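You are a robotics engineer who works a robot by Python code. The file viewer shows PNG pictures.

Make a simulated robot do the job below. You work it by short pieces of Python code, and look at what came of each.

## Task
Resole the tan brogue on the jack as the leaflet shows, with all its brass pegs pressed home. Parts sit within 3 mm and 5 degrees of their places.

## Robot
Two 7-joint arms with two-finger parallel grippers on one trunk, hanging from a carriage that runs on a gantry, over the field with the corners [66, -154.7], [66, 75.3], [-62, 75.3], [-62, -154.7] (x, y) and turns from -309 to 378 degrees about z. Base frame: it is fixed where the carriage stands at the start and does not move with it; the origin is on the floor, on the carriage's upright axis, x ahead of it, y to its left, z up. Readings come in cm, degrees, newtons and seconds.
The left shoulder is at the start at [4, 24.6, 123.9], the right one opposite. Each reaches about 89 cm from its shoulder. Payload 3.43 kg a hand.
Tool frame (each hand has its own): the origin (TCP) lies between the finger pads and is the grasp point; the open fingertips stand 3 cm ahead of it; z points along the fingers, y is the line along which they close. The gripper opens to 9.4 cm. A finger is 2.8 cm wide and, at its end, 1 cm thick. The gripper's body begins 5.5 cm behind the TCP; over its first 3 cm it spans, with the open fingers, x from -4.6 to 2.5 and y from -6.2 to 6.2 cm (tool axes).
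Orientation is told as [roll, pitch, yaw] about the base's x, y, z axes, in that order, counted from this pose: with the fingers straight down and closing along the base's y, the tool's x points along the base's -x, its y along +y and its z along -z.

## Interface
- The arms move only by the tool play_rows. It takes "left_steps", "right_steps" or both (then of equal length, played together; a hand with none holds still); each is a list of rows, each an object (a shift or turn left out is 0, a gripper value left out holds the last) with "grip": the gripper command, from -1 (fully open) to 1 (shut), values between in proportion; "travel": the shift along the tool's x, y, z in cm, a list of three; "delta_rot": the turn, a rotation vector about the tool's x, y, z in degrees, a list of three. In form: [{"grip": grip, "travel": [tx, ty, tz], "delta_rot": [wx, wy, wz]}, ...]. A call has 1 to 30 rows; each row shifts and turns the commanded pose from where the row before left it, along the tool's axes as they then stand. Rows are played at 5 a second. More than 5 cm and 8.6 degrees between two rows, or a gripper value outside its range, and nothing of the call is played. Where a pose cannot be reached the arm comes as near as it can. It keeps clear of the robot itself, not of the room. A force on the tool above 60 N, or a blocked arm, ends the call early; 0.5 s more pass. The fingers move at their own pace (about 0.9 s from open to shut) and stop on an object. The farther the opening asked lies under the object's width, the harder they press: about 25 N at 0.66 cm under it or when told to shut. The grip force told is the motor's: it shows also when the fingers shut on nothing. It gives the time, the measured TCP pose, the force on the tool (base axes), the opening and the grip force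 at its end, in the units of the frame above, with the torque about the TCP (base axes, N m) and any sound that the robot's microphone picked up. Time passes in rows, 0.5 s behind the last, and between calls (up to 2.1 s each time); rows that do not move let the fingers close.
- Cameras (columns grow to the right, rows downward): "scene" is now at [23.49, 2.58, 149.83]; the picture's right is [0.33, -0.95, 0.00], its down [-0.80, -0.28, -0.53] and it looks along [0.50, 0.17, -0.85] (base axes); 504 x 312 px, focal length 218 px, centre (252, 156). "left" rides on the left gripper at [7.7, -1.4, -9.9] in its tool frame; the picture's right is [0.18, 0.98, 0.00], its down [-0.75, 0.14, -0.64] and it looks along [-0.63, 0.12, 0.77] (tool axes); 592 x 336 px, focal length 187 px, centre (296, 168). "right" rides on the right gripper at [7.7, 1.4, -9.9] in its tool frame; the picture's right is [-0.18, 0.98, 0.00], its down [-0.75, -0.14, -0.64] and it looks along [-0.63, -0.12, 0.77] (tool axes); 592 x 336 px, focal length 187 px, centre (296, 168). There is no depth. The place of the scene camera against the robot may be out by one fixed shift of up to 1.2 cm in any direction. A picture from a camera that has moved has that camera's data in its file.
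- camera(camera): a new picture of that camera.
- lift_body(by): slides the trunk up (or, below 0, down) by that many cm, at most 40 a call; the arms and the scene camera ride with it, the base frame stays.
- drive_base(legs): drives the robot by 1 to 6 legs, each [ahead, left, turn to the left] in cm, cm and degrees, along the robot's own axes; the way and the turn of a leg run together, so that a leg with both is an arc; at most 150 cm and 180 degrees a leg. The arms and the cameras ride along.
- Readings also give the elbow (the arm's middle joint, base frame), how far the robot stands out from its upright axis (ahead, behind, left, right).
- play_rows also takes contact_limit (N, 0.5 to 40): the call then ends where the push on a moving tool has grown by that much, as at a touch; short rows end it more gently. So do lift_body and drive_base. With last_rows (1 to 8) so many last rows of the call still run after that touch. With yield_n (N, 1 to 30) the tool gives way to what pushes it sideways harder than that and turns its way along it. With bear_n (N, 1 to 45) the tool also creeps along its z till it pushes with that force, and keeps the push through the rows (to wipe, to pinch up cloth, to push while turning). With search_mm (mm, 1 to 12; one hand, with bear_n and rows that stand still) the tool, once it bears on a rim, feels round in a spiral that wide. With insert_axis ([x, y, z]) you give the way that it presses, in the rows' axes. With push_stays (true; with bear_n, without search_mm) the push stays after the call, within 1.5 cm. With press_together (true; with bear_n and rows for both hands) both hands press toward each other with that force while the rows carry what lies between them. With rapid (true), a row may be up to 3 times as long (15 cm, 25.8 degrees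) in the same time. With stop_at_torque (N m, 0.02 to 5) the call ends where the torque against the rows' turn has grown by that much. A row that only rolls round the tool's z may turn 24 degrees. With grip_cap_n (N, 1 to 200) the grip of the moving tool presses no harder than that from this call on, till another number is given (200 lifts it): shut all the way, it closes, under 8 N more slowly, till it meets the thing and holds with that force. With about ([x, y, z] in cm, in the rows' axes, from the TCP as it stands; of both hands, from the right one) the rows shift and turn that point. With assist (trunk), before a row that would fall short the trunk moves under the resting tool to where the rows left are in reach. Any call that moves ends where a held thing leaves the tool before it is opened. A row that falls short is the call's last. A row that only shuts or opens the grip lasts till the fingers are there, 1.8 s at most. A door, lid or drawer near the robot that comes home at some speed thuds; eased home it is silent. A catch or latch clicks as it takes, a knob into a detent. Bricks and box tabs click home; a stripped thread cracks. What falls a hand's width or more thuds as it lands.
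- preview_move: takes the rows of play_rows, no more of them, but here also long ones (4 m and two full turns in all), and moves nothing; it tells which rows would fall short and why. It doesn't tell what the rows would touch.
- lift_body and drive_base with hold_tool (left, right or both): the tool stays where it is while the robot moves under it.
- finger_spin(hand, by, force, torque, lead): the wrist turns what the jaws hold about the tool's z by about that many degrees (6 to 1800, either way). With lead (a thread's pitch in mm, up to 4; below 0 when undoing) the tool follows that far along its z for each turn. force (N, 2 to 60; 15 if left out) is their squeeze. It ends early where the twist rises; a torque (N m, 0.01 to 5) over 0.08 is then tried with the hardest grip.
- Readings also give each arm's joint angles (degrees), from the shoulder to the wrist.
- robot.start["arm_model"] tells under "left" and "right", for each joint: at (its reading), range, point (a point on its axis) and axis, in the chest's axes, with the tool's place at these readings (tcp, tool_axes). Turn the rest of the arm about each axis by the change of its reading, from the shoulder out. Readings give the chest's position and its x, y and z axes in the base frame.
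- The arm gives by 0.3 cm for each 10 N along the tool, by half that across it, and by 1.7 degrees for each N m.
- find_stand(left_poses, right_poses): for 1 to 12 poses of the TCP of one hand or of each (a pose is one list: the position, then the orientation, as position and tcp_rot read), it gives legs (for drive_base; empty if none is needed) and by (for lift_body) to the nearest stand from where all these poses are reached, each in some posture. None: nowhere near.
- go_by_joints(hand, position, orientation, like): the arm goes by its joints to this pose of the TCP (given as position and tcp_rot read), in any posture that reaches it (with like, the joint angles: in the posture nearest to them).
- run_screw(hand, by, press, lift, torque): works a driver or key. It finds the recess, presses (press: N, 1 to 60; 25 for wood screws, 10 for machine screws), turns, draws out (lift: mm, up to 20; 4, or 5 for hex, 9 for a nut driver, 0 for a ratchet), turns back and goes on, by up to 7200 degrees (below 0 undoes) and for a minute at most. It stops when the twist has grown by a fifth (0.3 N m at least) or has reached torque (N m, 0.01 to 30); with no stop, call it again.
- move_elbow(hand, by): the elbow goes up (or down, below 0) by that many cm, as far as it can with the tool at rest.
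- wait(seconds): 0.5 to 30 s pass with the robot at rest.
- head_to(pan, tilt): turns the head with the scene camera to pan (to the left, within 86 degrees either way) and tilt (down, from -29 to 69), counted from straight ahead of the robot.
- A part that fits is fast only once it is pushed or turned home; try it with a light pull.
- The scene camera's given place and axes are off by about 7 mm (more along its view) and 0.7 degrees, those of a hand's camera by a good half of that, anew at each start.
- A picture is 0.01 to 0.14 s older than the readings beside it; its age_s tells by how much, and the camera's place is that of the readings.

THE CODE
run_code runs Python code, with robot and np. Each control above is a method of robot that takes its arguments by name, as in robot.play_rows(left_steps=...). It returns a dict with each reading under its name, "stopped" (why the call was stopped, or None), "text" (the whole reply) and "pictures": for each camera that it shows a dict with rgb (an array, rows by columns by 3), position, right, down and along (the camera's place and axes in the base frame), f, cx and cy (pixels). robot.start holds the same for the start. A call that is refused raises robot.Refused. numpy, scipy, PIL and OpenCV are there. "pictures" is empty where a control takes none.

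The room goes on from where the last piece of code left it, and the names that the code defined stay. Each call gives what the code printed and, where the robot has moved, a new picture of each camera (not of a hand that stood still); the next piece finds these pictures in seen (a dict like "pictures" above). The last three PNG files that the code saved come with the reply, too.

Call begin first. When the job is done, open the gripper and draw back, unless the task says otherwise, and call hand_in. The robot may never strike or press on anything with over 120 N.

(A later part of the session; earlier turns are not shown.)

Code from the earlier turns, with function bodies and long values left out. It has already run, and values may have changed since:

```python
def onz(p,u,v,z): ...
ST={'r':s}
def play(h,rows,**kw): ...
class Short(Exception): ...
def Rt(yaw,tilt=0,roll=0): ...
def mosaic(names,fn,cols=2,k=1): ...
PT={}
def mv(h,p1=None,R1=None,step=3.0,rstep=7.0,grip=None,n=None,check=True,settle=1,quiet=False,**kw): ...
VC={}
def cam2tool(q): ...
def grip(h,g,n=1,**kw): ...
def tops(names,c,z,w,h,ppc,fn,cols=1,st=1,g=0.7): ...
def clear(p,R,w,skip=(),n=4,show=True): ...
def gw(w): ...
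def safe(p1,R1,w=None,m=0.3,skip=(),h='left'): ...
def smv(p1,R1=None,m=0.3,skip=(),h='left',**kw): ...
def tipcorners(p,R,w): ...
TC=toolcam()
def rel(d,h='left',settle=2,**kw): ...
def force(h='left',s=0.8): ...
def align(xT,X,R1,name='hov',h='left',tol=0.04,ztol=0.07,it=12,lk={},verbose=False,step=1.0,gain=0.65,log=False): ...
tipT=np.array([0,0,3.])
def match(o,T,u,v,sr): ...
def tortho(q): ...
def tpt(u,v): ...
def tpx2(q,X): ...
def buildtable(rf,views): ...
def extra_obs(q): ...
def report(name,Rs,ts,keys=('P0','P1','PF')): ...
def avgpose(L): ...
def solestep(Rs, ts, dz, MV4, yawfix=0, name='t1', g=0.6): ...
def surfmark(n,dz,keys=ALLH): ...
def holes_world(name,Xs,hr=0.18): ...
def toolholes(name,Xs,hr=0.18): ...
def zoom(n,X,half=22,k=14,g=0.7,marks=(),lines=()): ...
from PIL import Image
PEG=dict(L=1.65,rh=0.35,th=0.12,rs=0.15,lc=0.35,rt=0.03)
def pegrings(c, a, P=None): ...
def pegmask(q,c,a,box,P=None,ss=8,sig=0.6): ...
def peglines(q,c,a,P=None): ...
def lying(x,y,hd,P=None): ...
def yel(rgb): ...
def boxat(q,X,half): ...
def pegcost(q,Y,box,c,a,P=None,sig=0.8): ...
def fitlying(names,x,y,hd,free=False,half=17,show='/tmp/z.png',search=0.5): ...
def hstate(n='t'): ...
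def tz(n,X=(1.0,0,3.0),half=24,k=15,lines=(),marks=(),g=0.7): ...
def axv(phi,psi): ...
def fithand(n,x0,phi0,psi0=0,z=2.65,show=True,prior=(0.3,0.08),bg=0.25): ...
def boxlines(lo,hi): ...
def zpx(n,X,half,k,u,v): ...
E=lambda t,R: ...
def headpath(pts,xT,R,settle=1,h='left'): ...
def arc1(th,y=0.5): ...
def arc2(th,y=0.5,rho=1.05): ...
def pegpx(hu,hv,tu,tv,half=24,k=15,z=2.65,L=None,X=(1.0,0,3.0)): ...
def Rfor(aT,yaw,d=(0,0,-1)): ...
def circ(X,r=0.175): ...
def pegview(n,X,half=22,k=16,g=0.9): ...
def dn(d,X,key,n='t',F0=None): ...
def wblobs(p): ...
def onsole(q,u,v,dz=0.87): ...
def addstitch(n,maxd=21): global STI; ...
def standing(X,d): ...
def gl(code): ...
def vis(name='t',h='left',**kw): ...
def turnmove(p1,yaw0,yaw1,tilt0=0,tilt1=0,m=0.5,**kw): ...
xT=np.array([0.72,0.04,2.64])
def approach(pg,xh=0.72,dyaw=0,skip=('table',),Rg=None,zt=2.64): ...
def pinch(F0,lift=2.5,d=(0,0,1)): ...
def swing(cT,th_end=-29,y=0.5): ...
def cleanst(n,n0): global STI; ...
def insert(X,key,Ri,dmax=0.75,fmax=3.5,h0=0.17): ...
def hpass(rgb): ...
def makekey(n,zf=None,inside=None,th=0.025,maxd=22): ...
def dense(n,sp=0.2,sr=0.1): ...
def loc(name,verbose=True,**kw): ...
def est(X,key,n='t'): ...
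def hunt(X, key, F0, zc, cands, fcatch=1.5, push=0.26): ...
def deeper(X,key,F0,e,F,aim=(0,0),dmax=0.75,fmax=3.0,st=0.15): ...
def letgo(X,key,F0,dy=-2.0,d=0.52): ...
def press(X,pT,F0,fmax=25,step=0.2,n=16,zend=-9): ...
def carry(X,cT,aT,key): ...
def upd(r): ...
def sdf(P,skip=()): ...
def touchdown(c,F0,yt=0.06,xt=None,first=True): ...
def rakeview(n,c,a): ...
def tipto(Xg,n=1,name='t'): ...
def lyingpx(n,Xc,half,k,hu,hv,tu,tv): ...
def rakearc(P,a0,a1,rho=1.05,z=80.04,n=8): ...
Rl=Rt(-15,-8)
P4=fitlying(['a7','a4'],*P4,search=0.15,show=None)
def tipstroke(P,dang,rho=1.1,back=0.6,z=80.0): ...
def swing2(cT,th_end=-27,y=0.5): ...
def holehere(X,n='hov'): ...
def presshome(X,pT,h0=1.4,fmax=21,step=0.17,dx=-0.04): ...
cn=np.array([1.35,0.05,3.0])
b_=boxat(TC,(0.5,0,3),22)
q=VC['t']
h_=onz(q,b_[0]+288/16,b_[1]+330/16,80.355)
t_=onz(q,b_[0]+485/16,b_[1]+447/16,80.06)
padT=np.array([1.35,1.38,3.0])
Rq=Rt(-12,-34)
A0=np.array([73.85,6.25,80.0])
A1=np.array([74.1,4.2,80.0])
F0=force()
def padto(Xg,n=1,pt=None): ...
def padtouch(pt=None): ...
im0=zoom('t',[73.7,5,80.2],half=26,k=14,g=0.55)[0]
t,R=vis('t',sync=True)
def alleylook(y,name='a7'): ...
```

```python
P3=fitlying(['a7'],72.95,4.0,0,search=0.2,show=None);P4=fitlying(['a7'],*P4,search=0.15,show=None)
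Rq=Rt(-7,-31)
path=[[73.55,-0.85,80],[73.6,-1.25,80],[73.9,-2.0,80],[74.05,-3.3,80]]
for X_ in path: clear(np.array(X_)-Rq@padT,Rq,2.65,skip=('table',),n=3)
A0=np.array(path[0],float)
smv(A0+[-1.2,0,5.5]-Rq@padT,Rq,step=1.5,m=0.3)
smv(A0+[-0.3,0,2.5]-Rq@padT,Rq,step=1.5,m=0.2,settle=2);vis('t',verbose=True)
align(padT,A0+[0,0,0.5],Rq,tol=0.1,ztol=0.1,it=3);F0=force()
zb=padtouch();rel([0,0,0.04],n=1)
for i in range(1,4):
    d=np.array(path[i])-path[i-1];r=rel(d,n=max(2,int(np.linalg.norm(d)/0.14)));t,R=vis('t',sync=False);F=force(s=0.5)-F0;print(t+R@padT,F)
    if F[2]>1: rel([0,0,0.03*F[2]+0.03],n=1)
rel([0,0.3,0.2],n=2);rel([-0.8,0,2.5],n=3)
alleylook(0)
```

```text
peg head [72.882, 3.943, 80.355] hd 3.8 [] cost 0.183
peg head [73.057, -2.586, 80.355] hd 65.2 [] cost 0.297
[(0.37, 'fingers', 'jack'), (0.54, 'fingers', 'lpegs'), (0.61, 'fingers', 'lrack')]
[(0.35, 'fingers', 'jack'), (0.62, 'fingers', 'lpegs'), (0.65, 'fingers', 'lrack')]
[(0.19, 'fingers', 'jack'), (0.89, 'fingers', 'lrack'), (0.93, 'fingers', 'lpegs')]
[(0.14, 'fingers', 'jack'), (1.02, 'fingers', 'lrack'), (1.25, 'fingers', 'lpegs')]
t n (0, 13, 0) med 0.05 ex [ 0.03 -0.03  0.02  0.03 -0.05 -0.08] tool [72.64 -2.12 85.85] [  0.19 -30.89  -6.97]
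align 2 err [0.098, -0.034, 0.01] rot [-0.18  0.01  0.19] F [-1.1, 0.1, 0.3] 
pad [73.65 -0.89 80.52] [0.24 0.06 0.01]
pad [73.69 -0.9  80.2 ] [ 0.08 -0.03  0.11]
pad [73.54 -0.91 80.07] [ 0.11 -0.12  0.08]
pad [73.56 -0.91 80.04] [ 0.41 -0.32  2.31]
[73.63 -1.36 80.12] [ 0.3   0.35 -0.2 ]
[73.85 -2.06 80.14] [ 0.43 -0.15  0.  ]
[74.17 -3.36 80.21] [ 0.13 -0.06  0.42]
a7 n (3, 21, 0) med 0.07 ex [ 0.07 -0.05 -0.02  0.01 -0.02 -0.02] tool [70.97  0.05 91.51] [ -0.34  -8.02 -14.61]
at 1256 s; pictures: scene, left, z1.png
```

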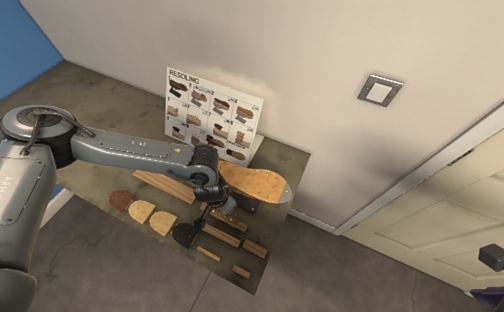

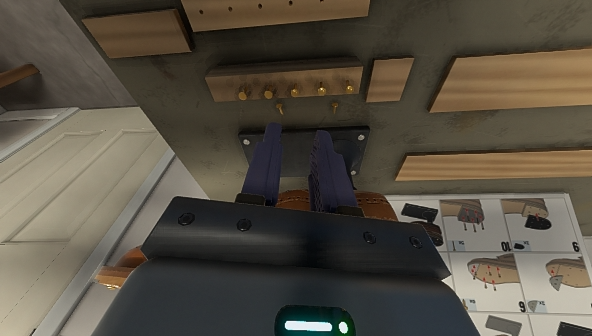

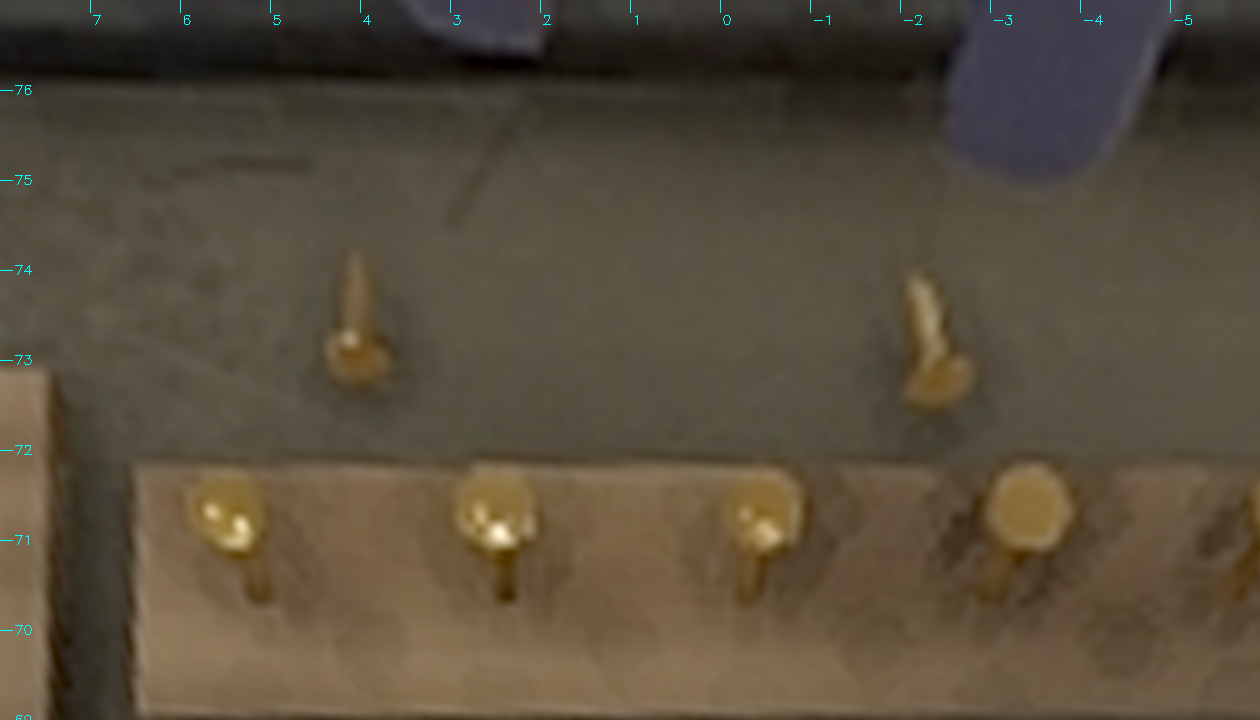

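```python
P3=fitlying(['a7'],*P3,search=0.15,show=None);P4=fitlying(['a7'],72.68,-2.37,8,search=0.15,show=None)
P3=(P3[0]+0.04,P3[1]+0.02,P3[2]);P4=(P4[0]+0.04,P4[1],P4[2])
def alleydown(P,yaw,tilt):
    c,a=lying(*P);Rp=Rt(yaw,tilt);x5=np.array([0.9,0.05,2.73]);p5=c-Rp@x5
    way=[p5+[-2.0,0,7.5],p5+[-0.9,0,4.4],p5+[-0.4,0,2.4],p5+[-0.05,0,1.1],p5+[0,0,0.45]]
    print([clear(p_,Rp,1.45,skip=('table',),show=False)[0] for p_ in way+[p5]])
    grip('left',gw(1.4))
    smv(way[0],Rp,step=2,settle=2);vis('t');smv(way[1],Rp,step=1.5,m=0.2,settle=2);vis('t')
    for p_ in way[2:]:
        safe(p_,Rp,None,0.15,('table',));r=mv('left',p_,Rp,step=0.5,quiet=True,contact_limit=2.5)
        if r['stopped']: raise Short('touch')
        F=force(s=0.5);t,R=vis('t');print(VC['t']['n'],'head in tool',R.T@(c-t),'F',F)
    F0=force();hT,F=touchdown(c,F0,yt=0.05,xt=0.88)
    mosaic([tz('t',X=(0.5,0,3),half=22,k=16,g=0.55),tz('t',X=(0.5,0,3),half=22,k=16,g=0.55,lines=peglines(TC,hT,cam2tool(VC['t'])[1].T@a))],'/tmp/z.png',2)
    return p5,Rp,F0
p5,Rp,F0=alleydown(P3,-2,-11.5)
```

```text
peg head [72.913, 3.966, 80.355] hd 2.2 [] cost 0.1
peg head [72.66, -2.387, 80.355] hd 10.4 [] cost 0.174
[(2.17, 'body', 'shoe'), (0.87, 'body', 'shoe'), (0.75, 'body', 'shoe'), (0.57, 'body', 'shoe'), (0.6, 'body', 'shoe'), (0.67, 'body', 'shoe')]
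(0, 0, 0) head in tool [ 0.98 -0.12  5.21] F [ 0.15 -0.02  0.14]
(0, 0, 0) head in tool [1.07 0.07 3.88] F [ 0.16 -0.03 -0.14]
(0, 0, 0) head in tool [0.95 0.18 3.16] F [0.15 0.12 0.14]
tip z 80.435 head [0.96 0.17 3.16] F [-0.17  0.56 -0.25] (0, 0, 0)
tip z 80.083 head [0.93 0.18 2.81] F [-0.19  0.38  1.4 ] (0, 0, 0)
at 1266 s; pictures: scene, left, z.png
```

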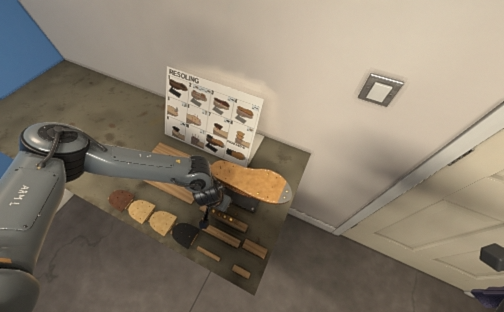

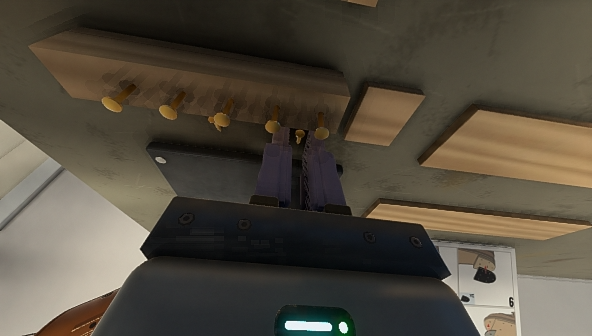

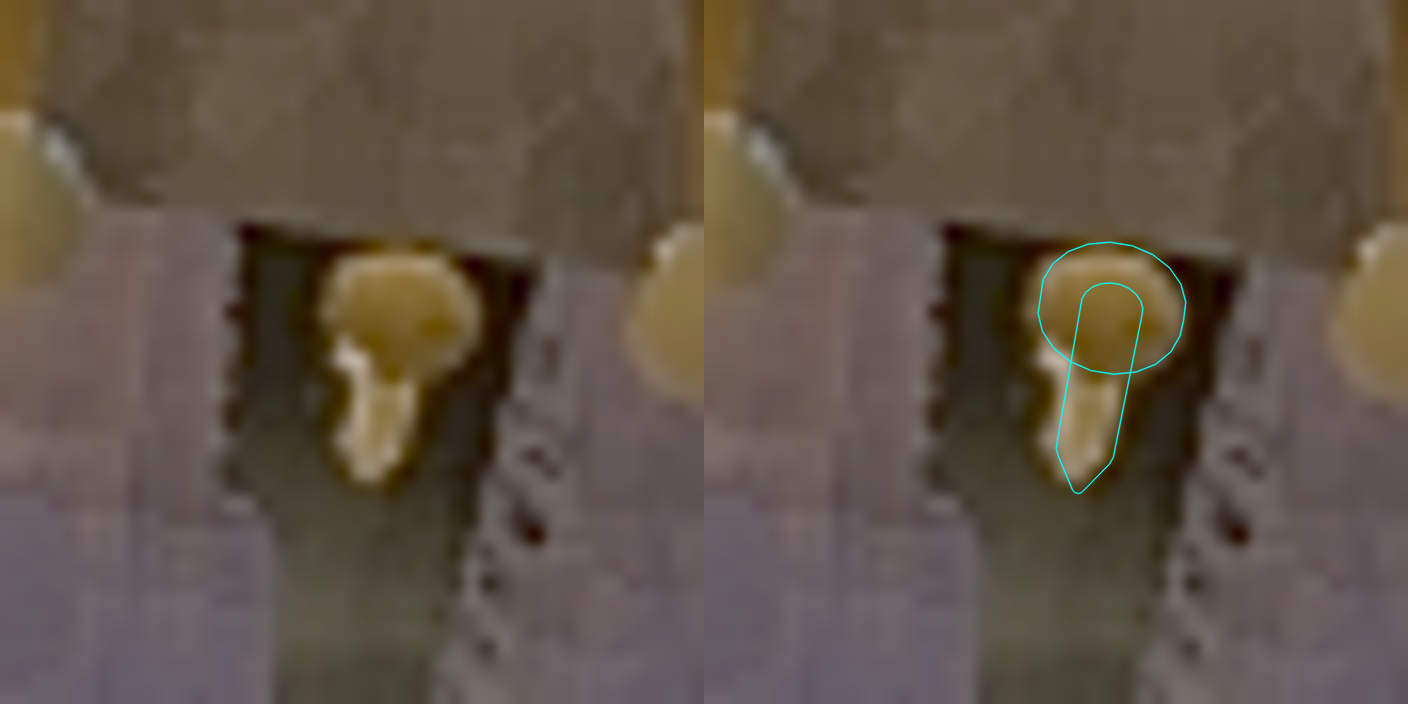

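```python
def relocate(p5,Rp,yaw0):
    c1=np.array([0.85,0.06,2.75])
    smv(p5+[-0.9,0,4.5],Rp,step=1,m=0.2);smv(p5+[-2.2,0,9],Rp,step=1.5)
    smv([62,-5,95],Rt(yaw0,-10),step=2.5)
    turnmove([58.5,-7.3,92],yaw0,-180,-10,-11)
    Rd=Rt(-182,-11);Xd=np.array([59.3,-7.3,80.355])
    smv(Xd+[0,0,2.5]-Rd@c1,Rd,step=2,settle=2);vis('t')
    align(c1,Xd+[0,0,0.7],Rd,tol=0.15,ztol=0.12,it=3);F0=force(s=0.5)
    for i in range(6):
        t,R=vis('t',sync=False);z=min(p[2] for p in tipcorners(t,R,0.7));F=force(s=0.5)-F0;print('tip z %.3f'%z,F,ST['r']['left_grip_width'])
        if F[2]>0.8 or z<80.06: break
        rel([0,0,-max(0.06,min(0.4,z-80.04))],n=1)
    H_=t+R@c1;im0=tz('t')
    r=grip('left',gw(1.2));force(s=1.0);vis('t0',sync=True)
    rel([0,0,3],n=4);grip('left',gw(1.5))
    smv([59.5,-7.3,90],Rt(-175,0),step=2.5);turnmove([60,-7.3,90],-175,0,0,0)
    pg=(H_[0],H_[1],180);c,a=lying(*pg)
    smv(c+[0,0,3.5]-Rt(0,0)@xT,Rt(0,0),step=2,settle=3);vis('t',verbose=True)
    mosaic([im0,tz('t0')],'/tmp/z1.png',2)
    return fitlying(['t'],*pg,show='/tmp/z2.png')
ok=pinch(F0,lift=2.0,d=(-0.17,0,1))
if ok and ST['r']['left_grip_width']>0.5: pg=relocate(p5,Rp,-2)
```

```text
0.62 16.6 None
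0.62 5.7 None
align 1 err [0.108, -0.03, 0.009] rot [ 0.36 -0.11  0.04] F [-0.6, -0.7, -0.7] 
tip z 80.754 [-0.3  -0.1   0.13] 0.62
tip z 80.312 [-0.26 -0.35  0.35] 0.62
tip z 80.074 [-0.53 -0.2   0.47] 0.62
tip z 80.073 [-0.13  0.05  0.59] 0.62
tip z 80.057 [0.67 0.57 2.49] 0.62
t n (12, 0, 0) med 0.08 ex [ 0.02  0.01  0.   -0.11 -0.05 -0.02] tool [60.37 -7.46 86.38] [ 0.01  0.06 -0.44]
peg head [59.351, -7.437, 80.355] hd 161.9 [] cost 0.232
at 1303 s; pictures: scene, left, z.png, z1.png, z2.png
```

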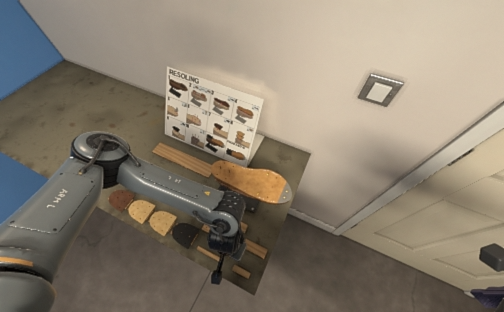

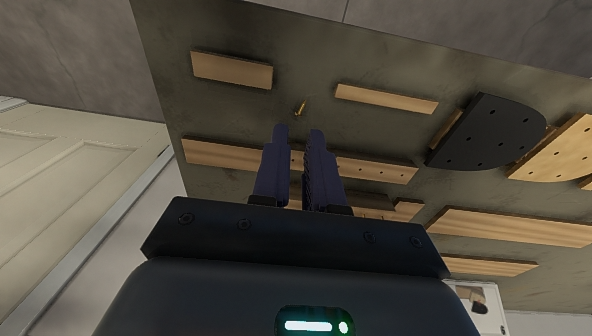

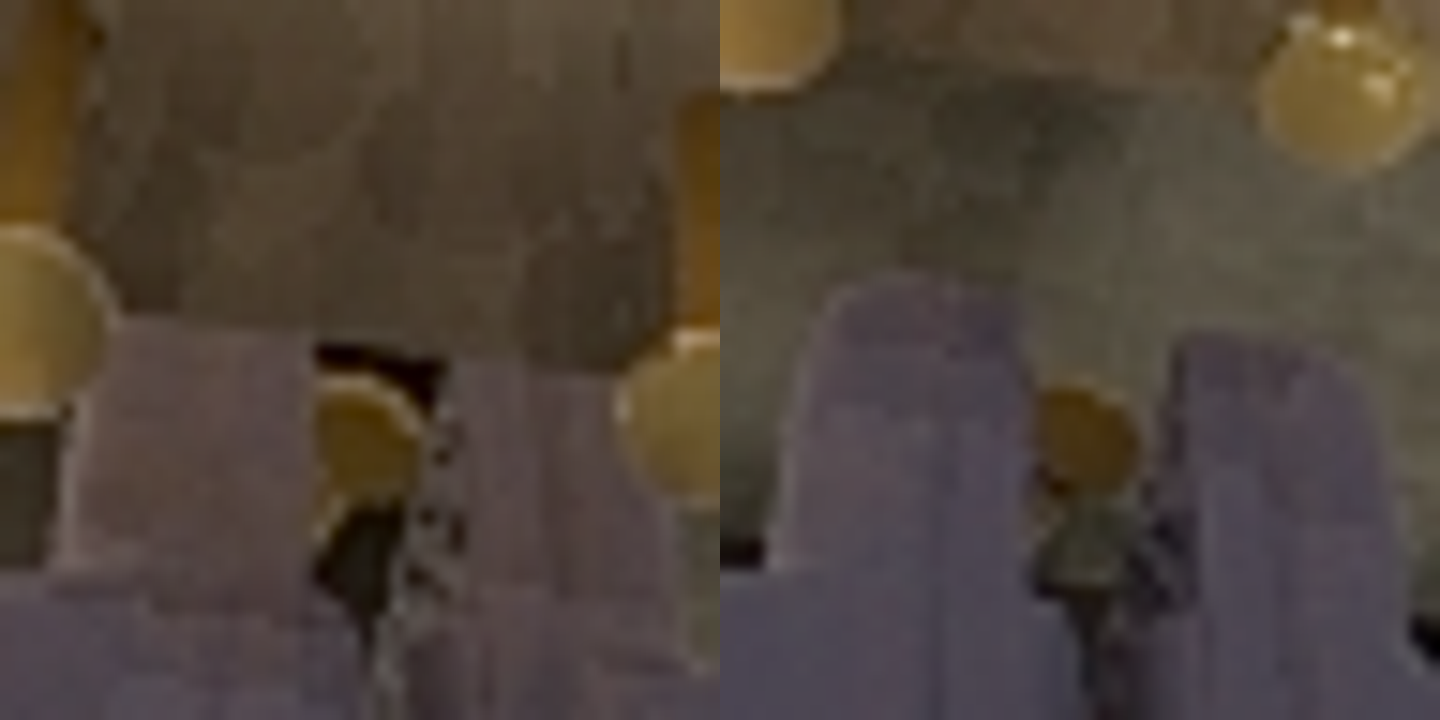

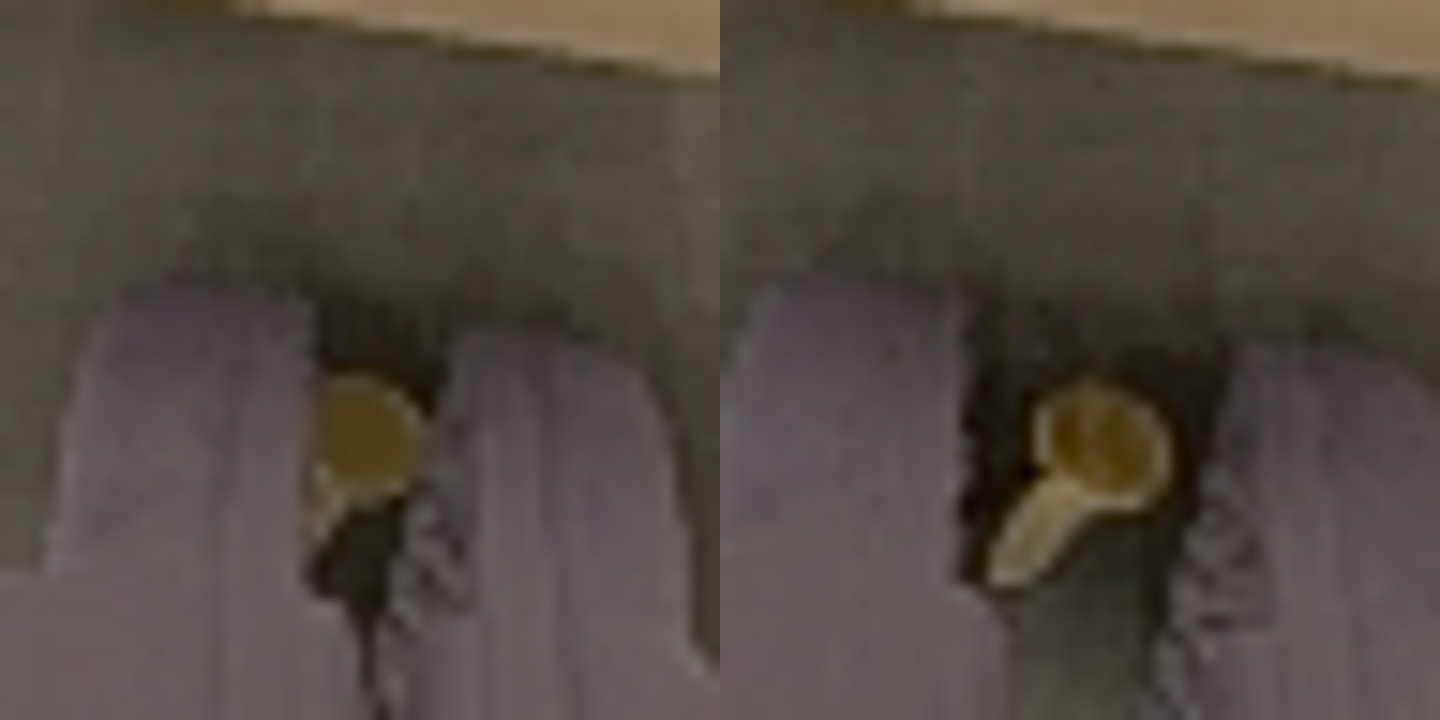

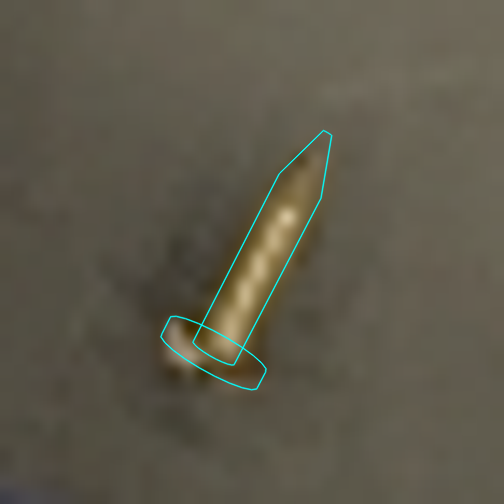

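```python
pg,F0,hT=approach(pg,xh=0.75)
Image.open('/tmp/z.png').save('/tmp/z1.png')
if abs(hT[1]-0.04)<0.12 and 0.55<hT[0]<1.0 and hT[2]<2.73: print(pinch(F0))
```

```text
[(0.33, 'fingers', 'srack'), (1.08, 'fingers', 'blkH'), (2.18, 'fingers', 'blkS'), (2.45, 'fingers', 'blkF')]
align 3 err [0.079, 0.059, -0.085] rot [ 0.17 -0.09 -0.15] F [0.4, -0.2, -0.4] 
peg head [59.441, -7.379, 80.355] hd 162.1 [] cost 0.25
align 5 err [0.008, 0.061, -0.024] rot [ 0.18 -0.08 -0.14] F [-0.1, -0.8, -0.2] 
tip z 80.123 head [0.84 0.1  2.77] F [ 0.38 -0.02  0.  ]
tip z 80.196 head [0.79 0.17 2.84] F [0.21 0.18 0.24]
tip z 80.014 head [0.69 0.07 2.66] F [ 0.45  0.02 -0.28]
0.56 22.5 None
0.61 6.3 None
True
at 1316 s; pictures: scene, left, z1.png, z.png
```

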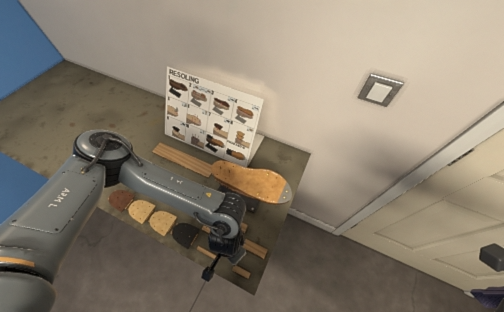

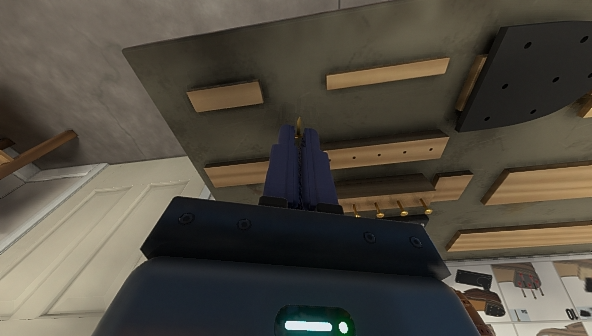

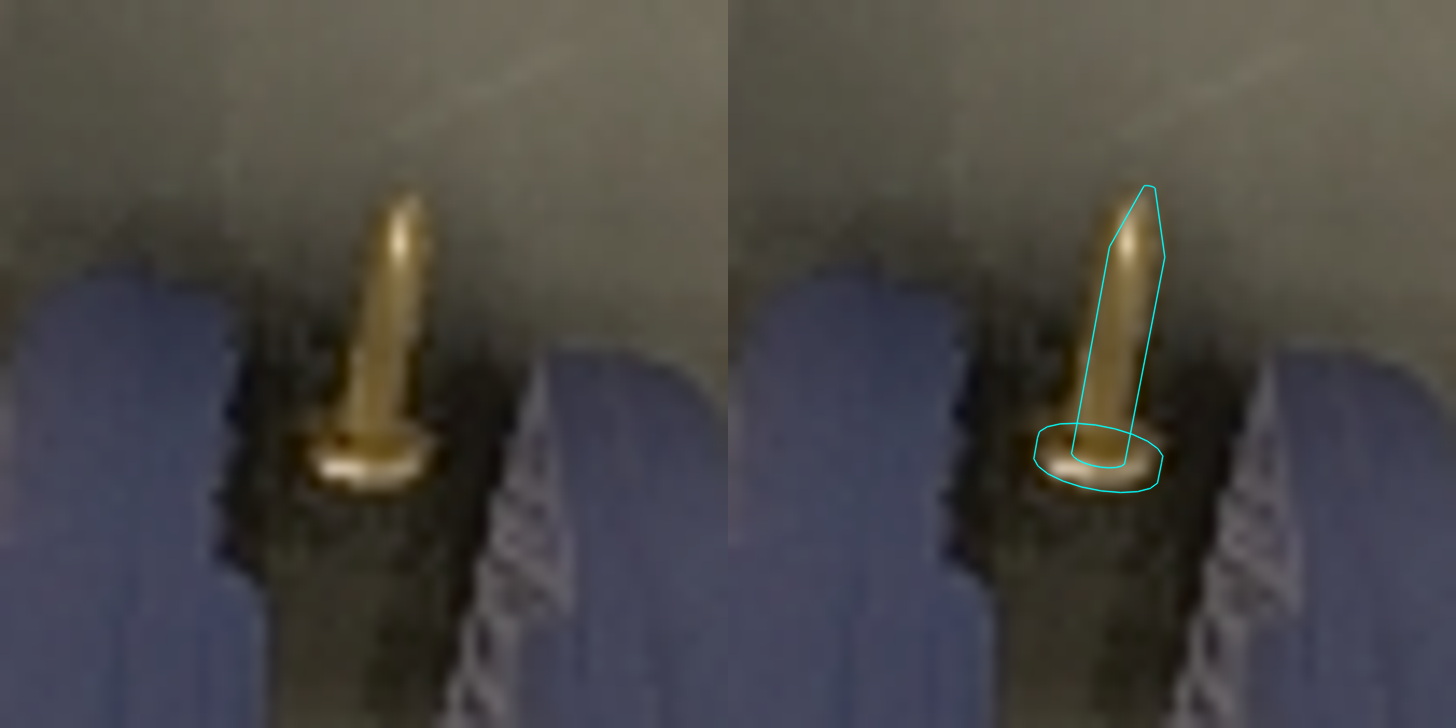

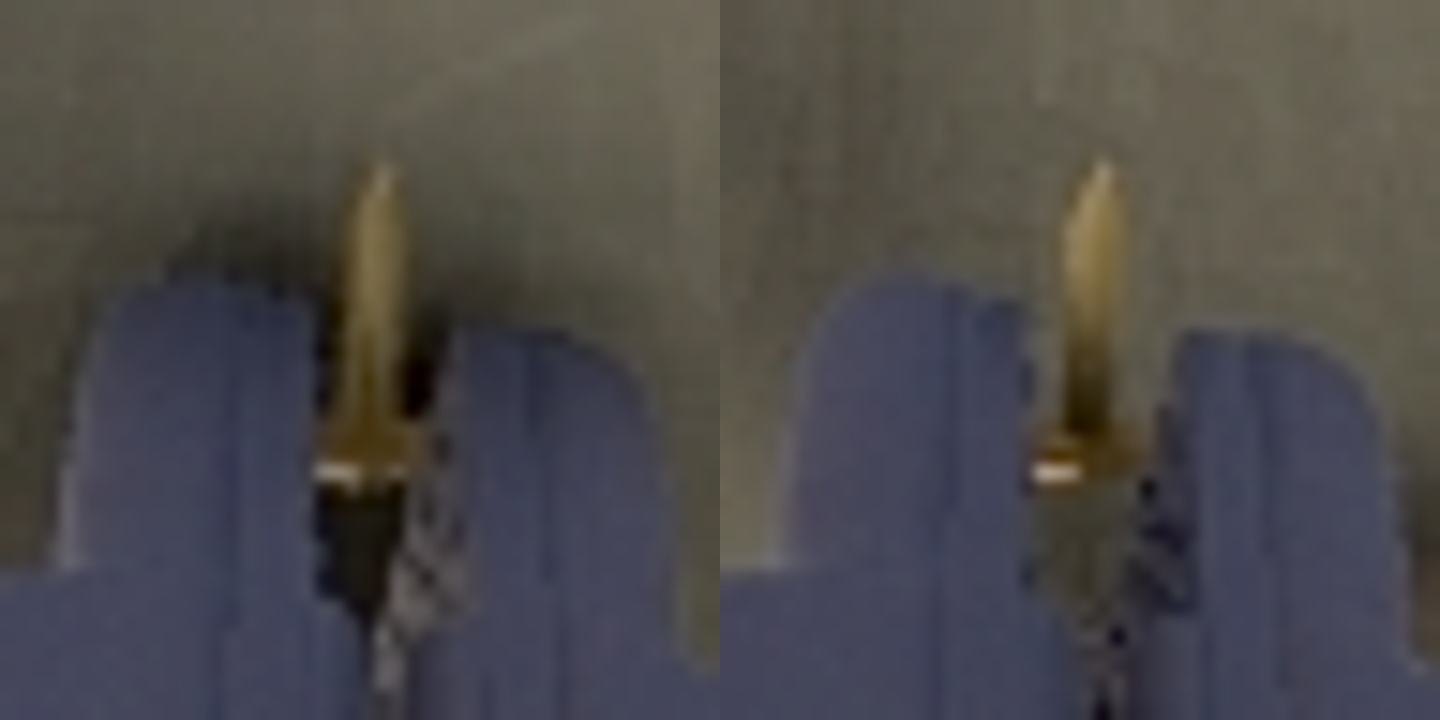

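```python
c1,_=pegpx(366,455,385,155,z=2.66)
smv([60,-3,89],Rt(0,-15),step=2)
th=swing(c1,th_end=-27)
r=play('left',[{'travel':[0,0,0]}]*3,grip_cap_n=10);print(r['left_grip_width'],r['left_grasp_force'])
cT,aT=c1,axv(55-th,0);tT=cT+aT*PEG['L']
X=PT['oS2'].copy()
carry(X,cT,aT,'oS2')
```

```text
head [0.72, 0.056, 2.66] phi 33.1 psi -5.2 tip [1.972, -0.079, 3.475]
align 2 err [-0.031, 0.004, 0.036] rot [-0.02  0.17  0.21] F [1.0, 1.1, 0.2] 
head [57.73  0.45 81.78] theta 20.8 w 0.66 F [-0.18  0.57  0.01]
head [57.    0.54 81.98] theta -16.6 w 0.67 F [0.09 0.06 0.62]
head [56.81  0.44 81.78] theta -29.8 w 0.67 F [0.18 0.64 0.23]
0.63 9.8
t1 n (2, 0, 34) med 0.16 ex [ 0.03 -0.05 -0.01 -0.12 -0.07  0.03] tool [ 84.27 -12.47 105.13] [  0.2   -5.21 -89.87]
align 1 err [-0.06, 0.07, -0.078] rot [ 0.04 -0.18  0.1 ] F [-0.4, 0.0, 0.4] [[-0.06, 0.07, -0.08]]
(2, 0, 30) 0.62
at 1338 s; pictures: scene, left, z1.png, z.png
```

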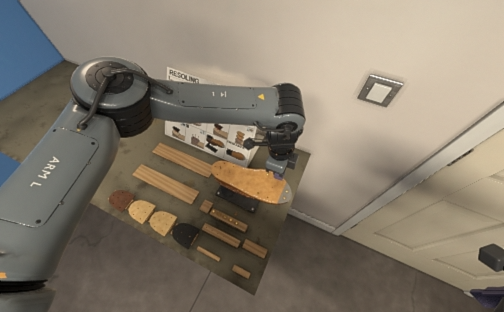

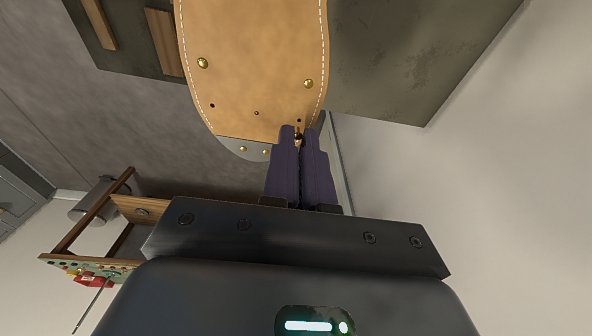

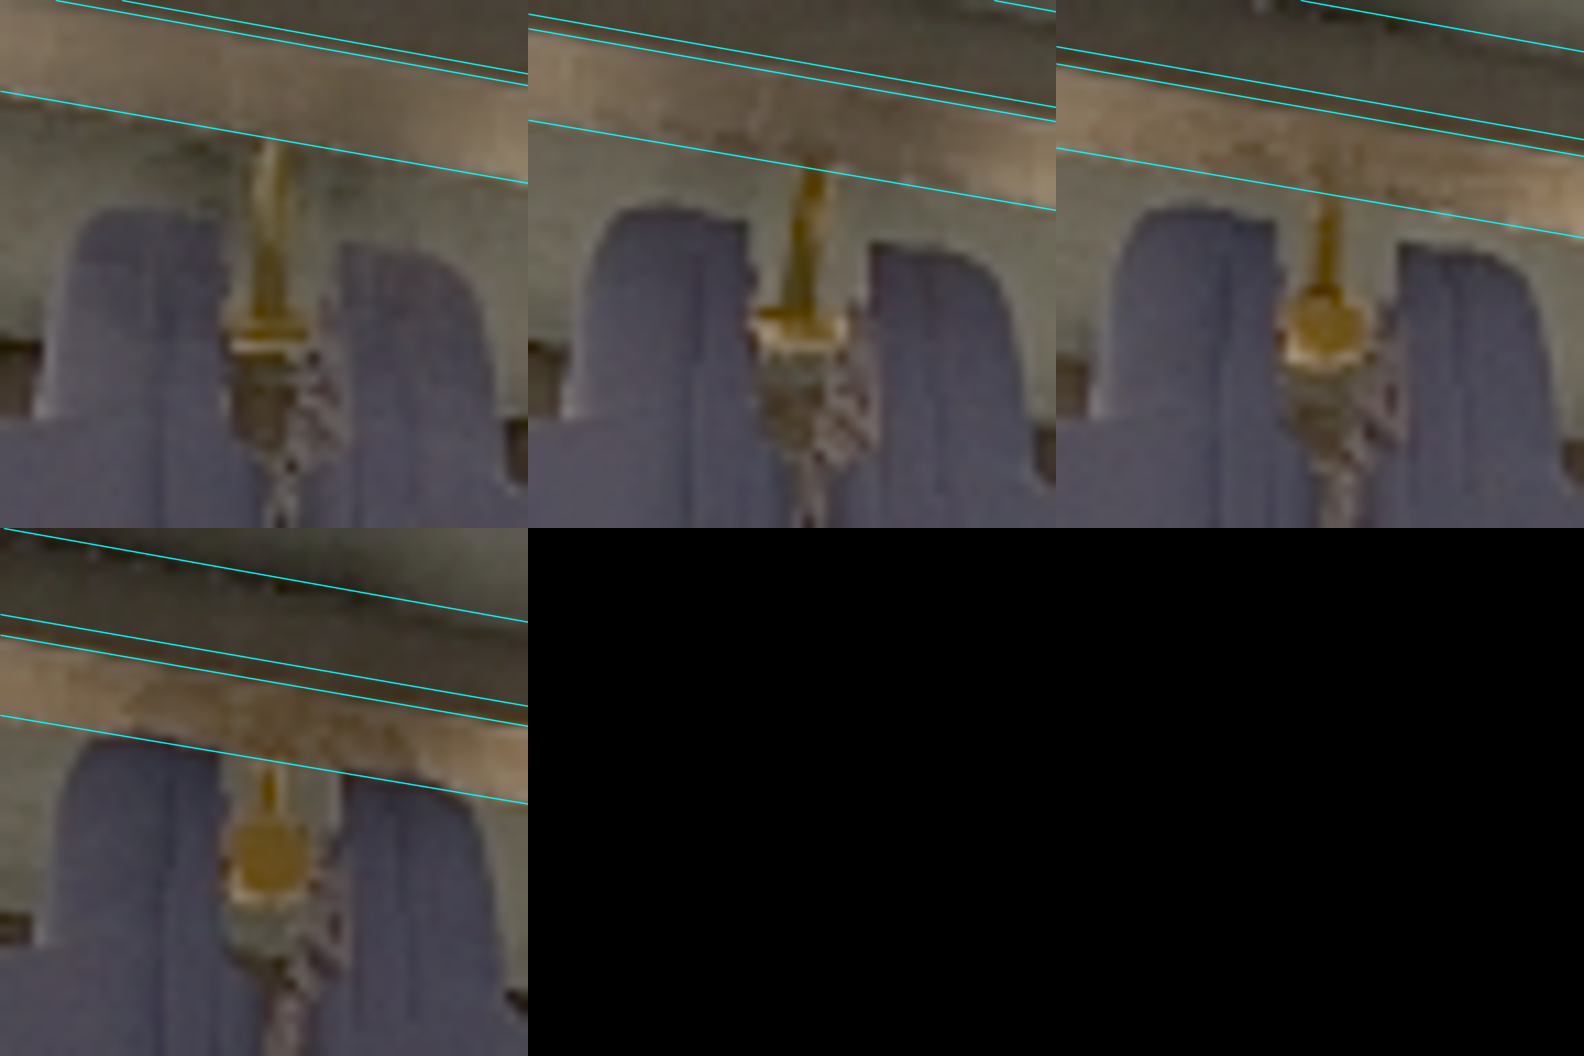

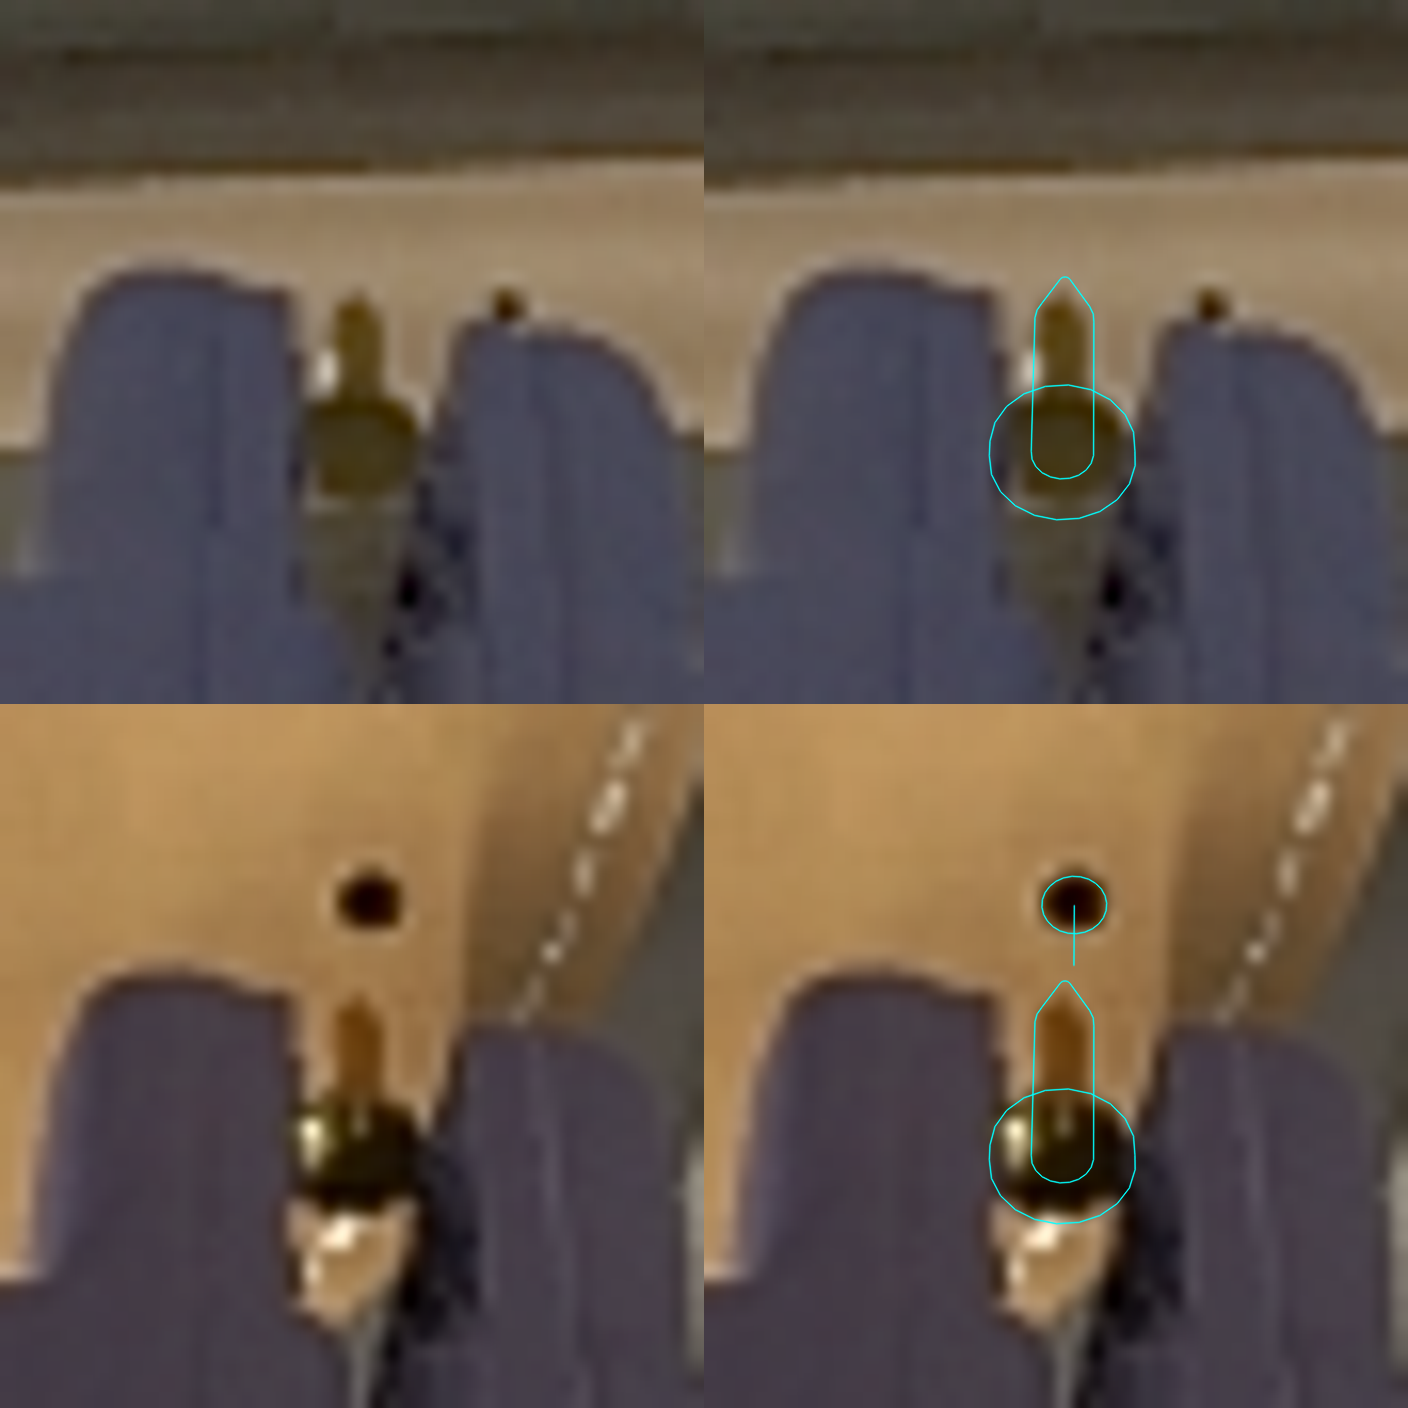

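```python
cT,aT=pegpx(359,451,357,286,half=22,k=16,z=2.66);tT=cT+aT*PEG['L'];Ri=Rfor(aT,-90)
makekey('hov');X=holehere(X)
t,R=align(tT,X+[0,0,0.5],Ri,log=True,tol=0.07,it=3)
e,F,F0=insert(X,'oS2',Ri,dmax=0.65,fmax=3.0)
Image.open('/tmp/z.png').save('/tmp/z1.png')
if e[2]<-0.4 and np.linalg.norm(e[:2])<0.13:
    e,F=dn([-e[0]*.8,-e[1]*.6,-0.12 if e[2]>-0.55 else 0],X,'oS2','t',F0)
    letgo(X,'oS2',F0,dy=-1.5,d=0.5)
```

```text
head [0.734, 0.057, 2.66] phi 86.4 psi -0.6 tip [0.828, 0.041, 4.157]
key points 3960
hole offset [-0.    0.02  0.  ]
align 1 err [-0.03, 0.032, -0.012] rot [-0.11 -0.04  0.1 ] F [-0.8, 0.2, -0.2] [[-0.03, 0.03, -0.01]]
align 6 err [-0.03, 0.036, 0.033] rot [-0.25 -0.1   0.1 ] F [-0.6, 0.5, -0.1] [[0.01, -0.09, 0.06], [0.01, -0.05, -0.06], [-0.03, 0.05, -0.07], [0.02, -0.08, -0.06], [-0.14, -0.0, -0.09], [-0.03, 0.04, 0.03]]
tip-hole [0.041, -0.111, -0.335] F [-0.04  0.23 -0.22] w 0.62 (1, 0, 25, 3803, 0.84) None
tip-hole [0.056, -0.095, -0.4] F [-0.34  0.05  1.33] w 0.62 (1, 0, 23, 3829, 0.87) None
tip-hole [0.048, -0.032, -0.497] F [-0.19 -0.77  2.69] w 0.62 (1, 0, 22, 3851, 0.94) None
tip-hole [0.081, 0.069, -0.609] F [0.04 0.52 4.1 ] w 0.62 (1, 0, 20, 3819, 0.96) None
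tip-hole [-0.017, 0.045, -0.638] F [0.39 0.48 3.57] w 0.62 (1, 0, 18, 3817, 0.92) None
1.73 [-0.02  0.15 -0.2 ]
t n (1, 0, 27) med 0.2 ex [-0.06 -0.04  0.02 -0.09  0.03  0.09] tool [ 84.38 -13.55 103.54] [  0.19  -0.14 -89.87]
at 1353 s; pictures: scene, left, z1.png, z.png
```

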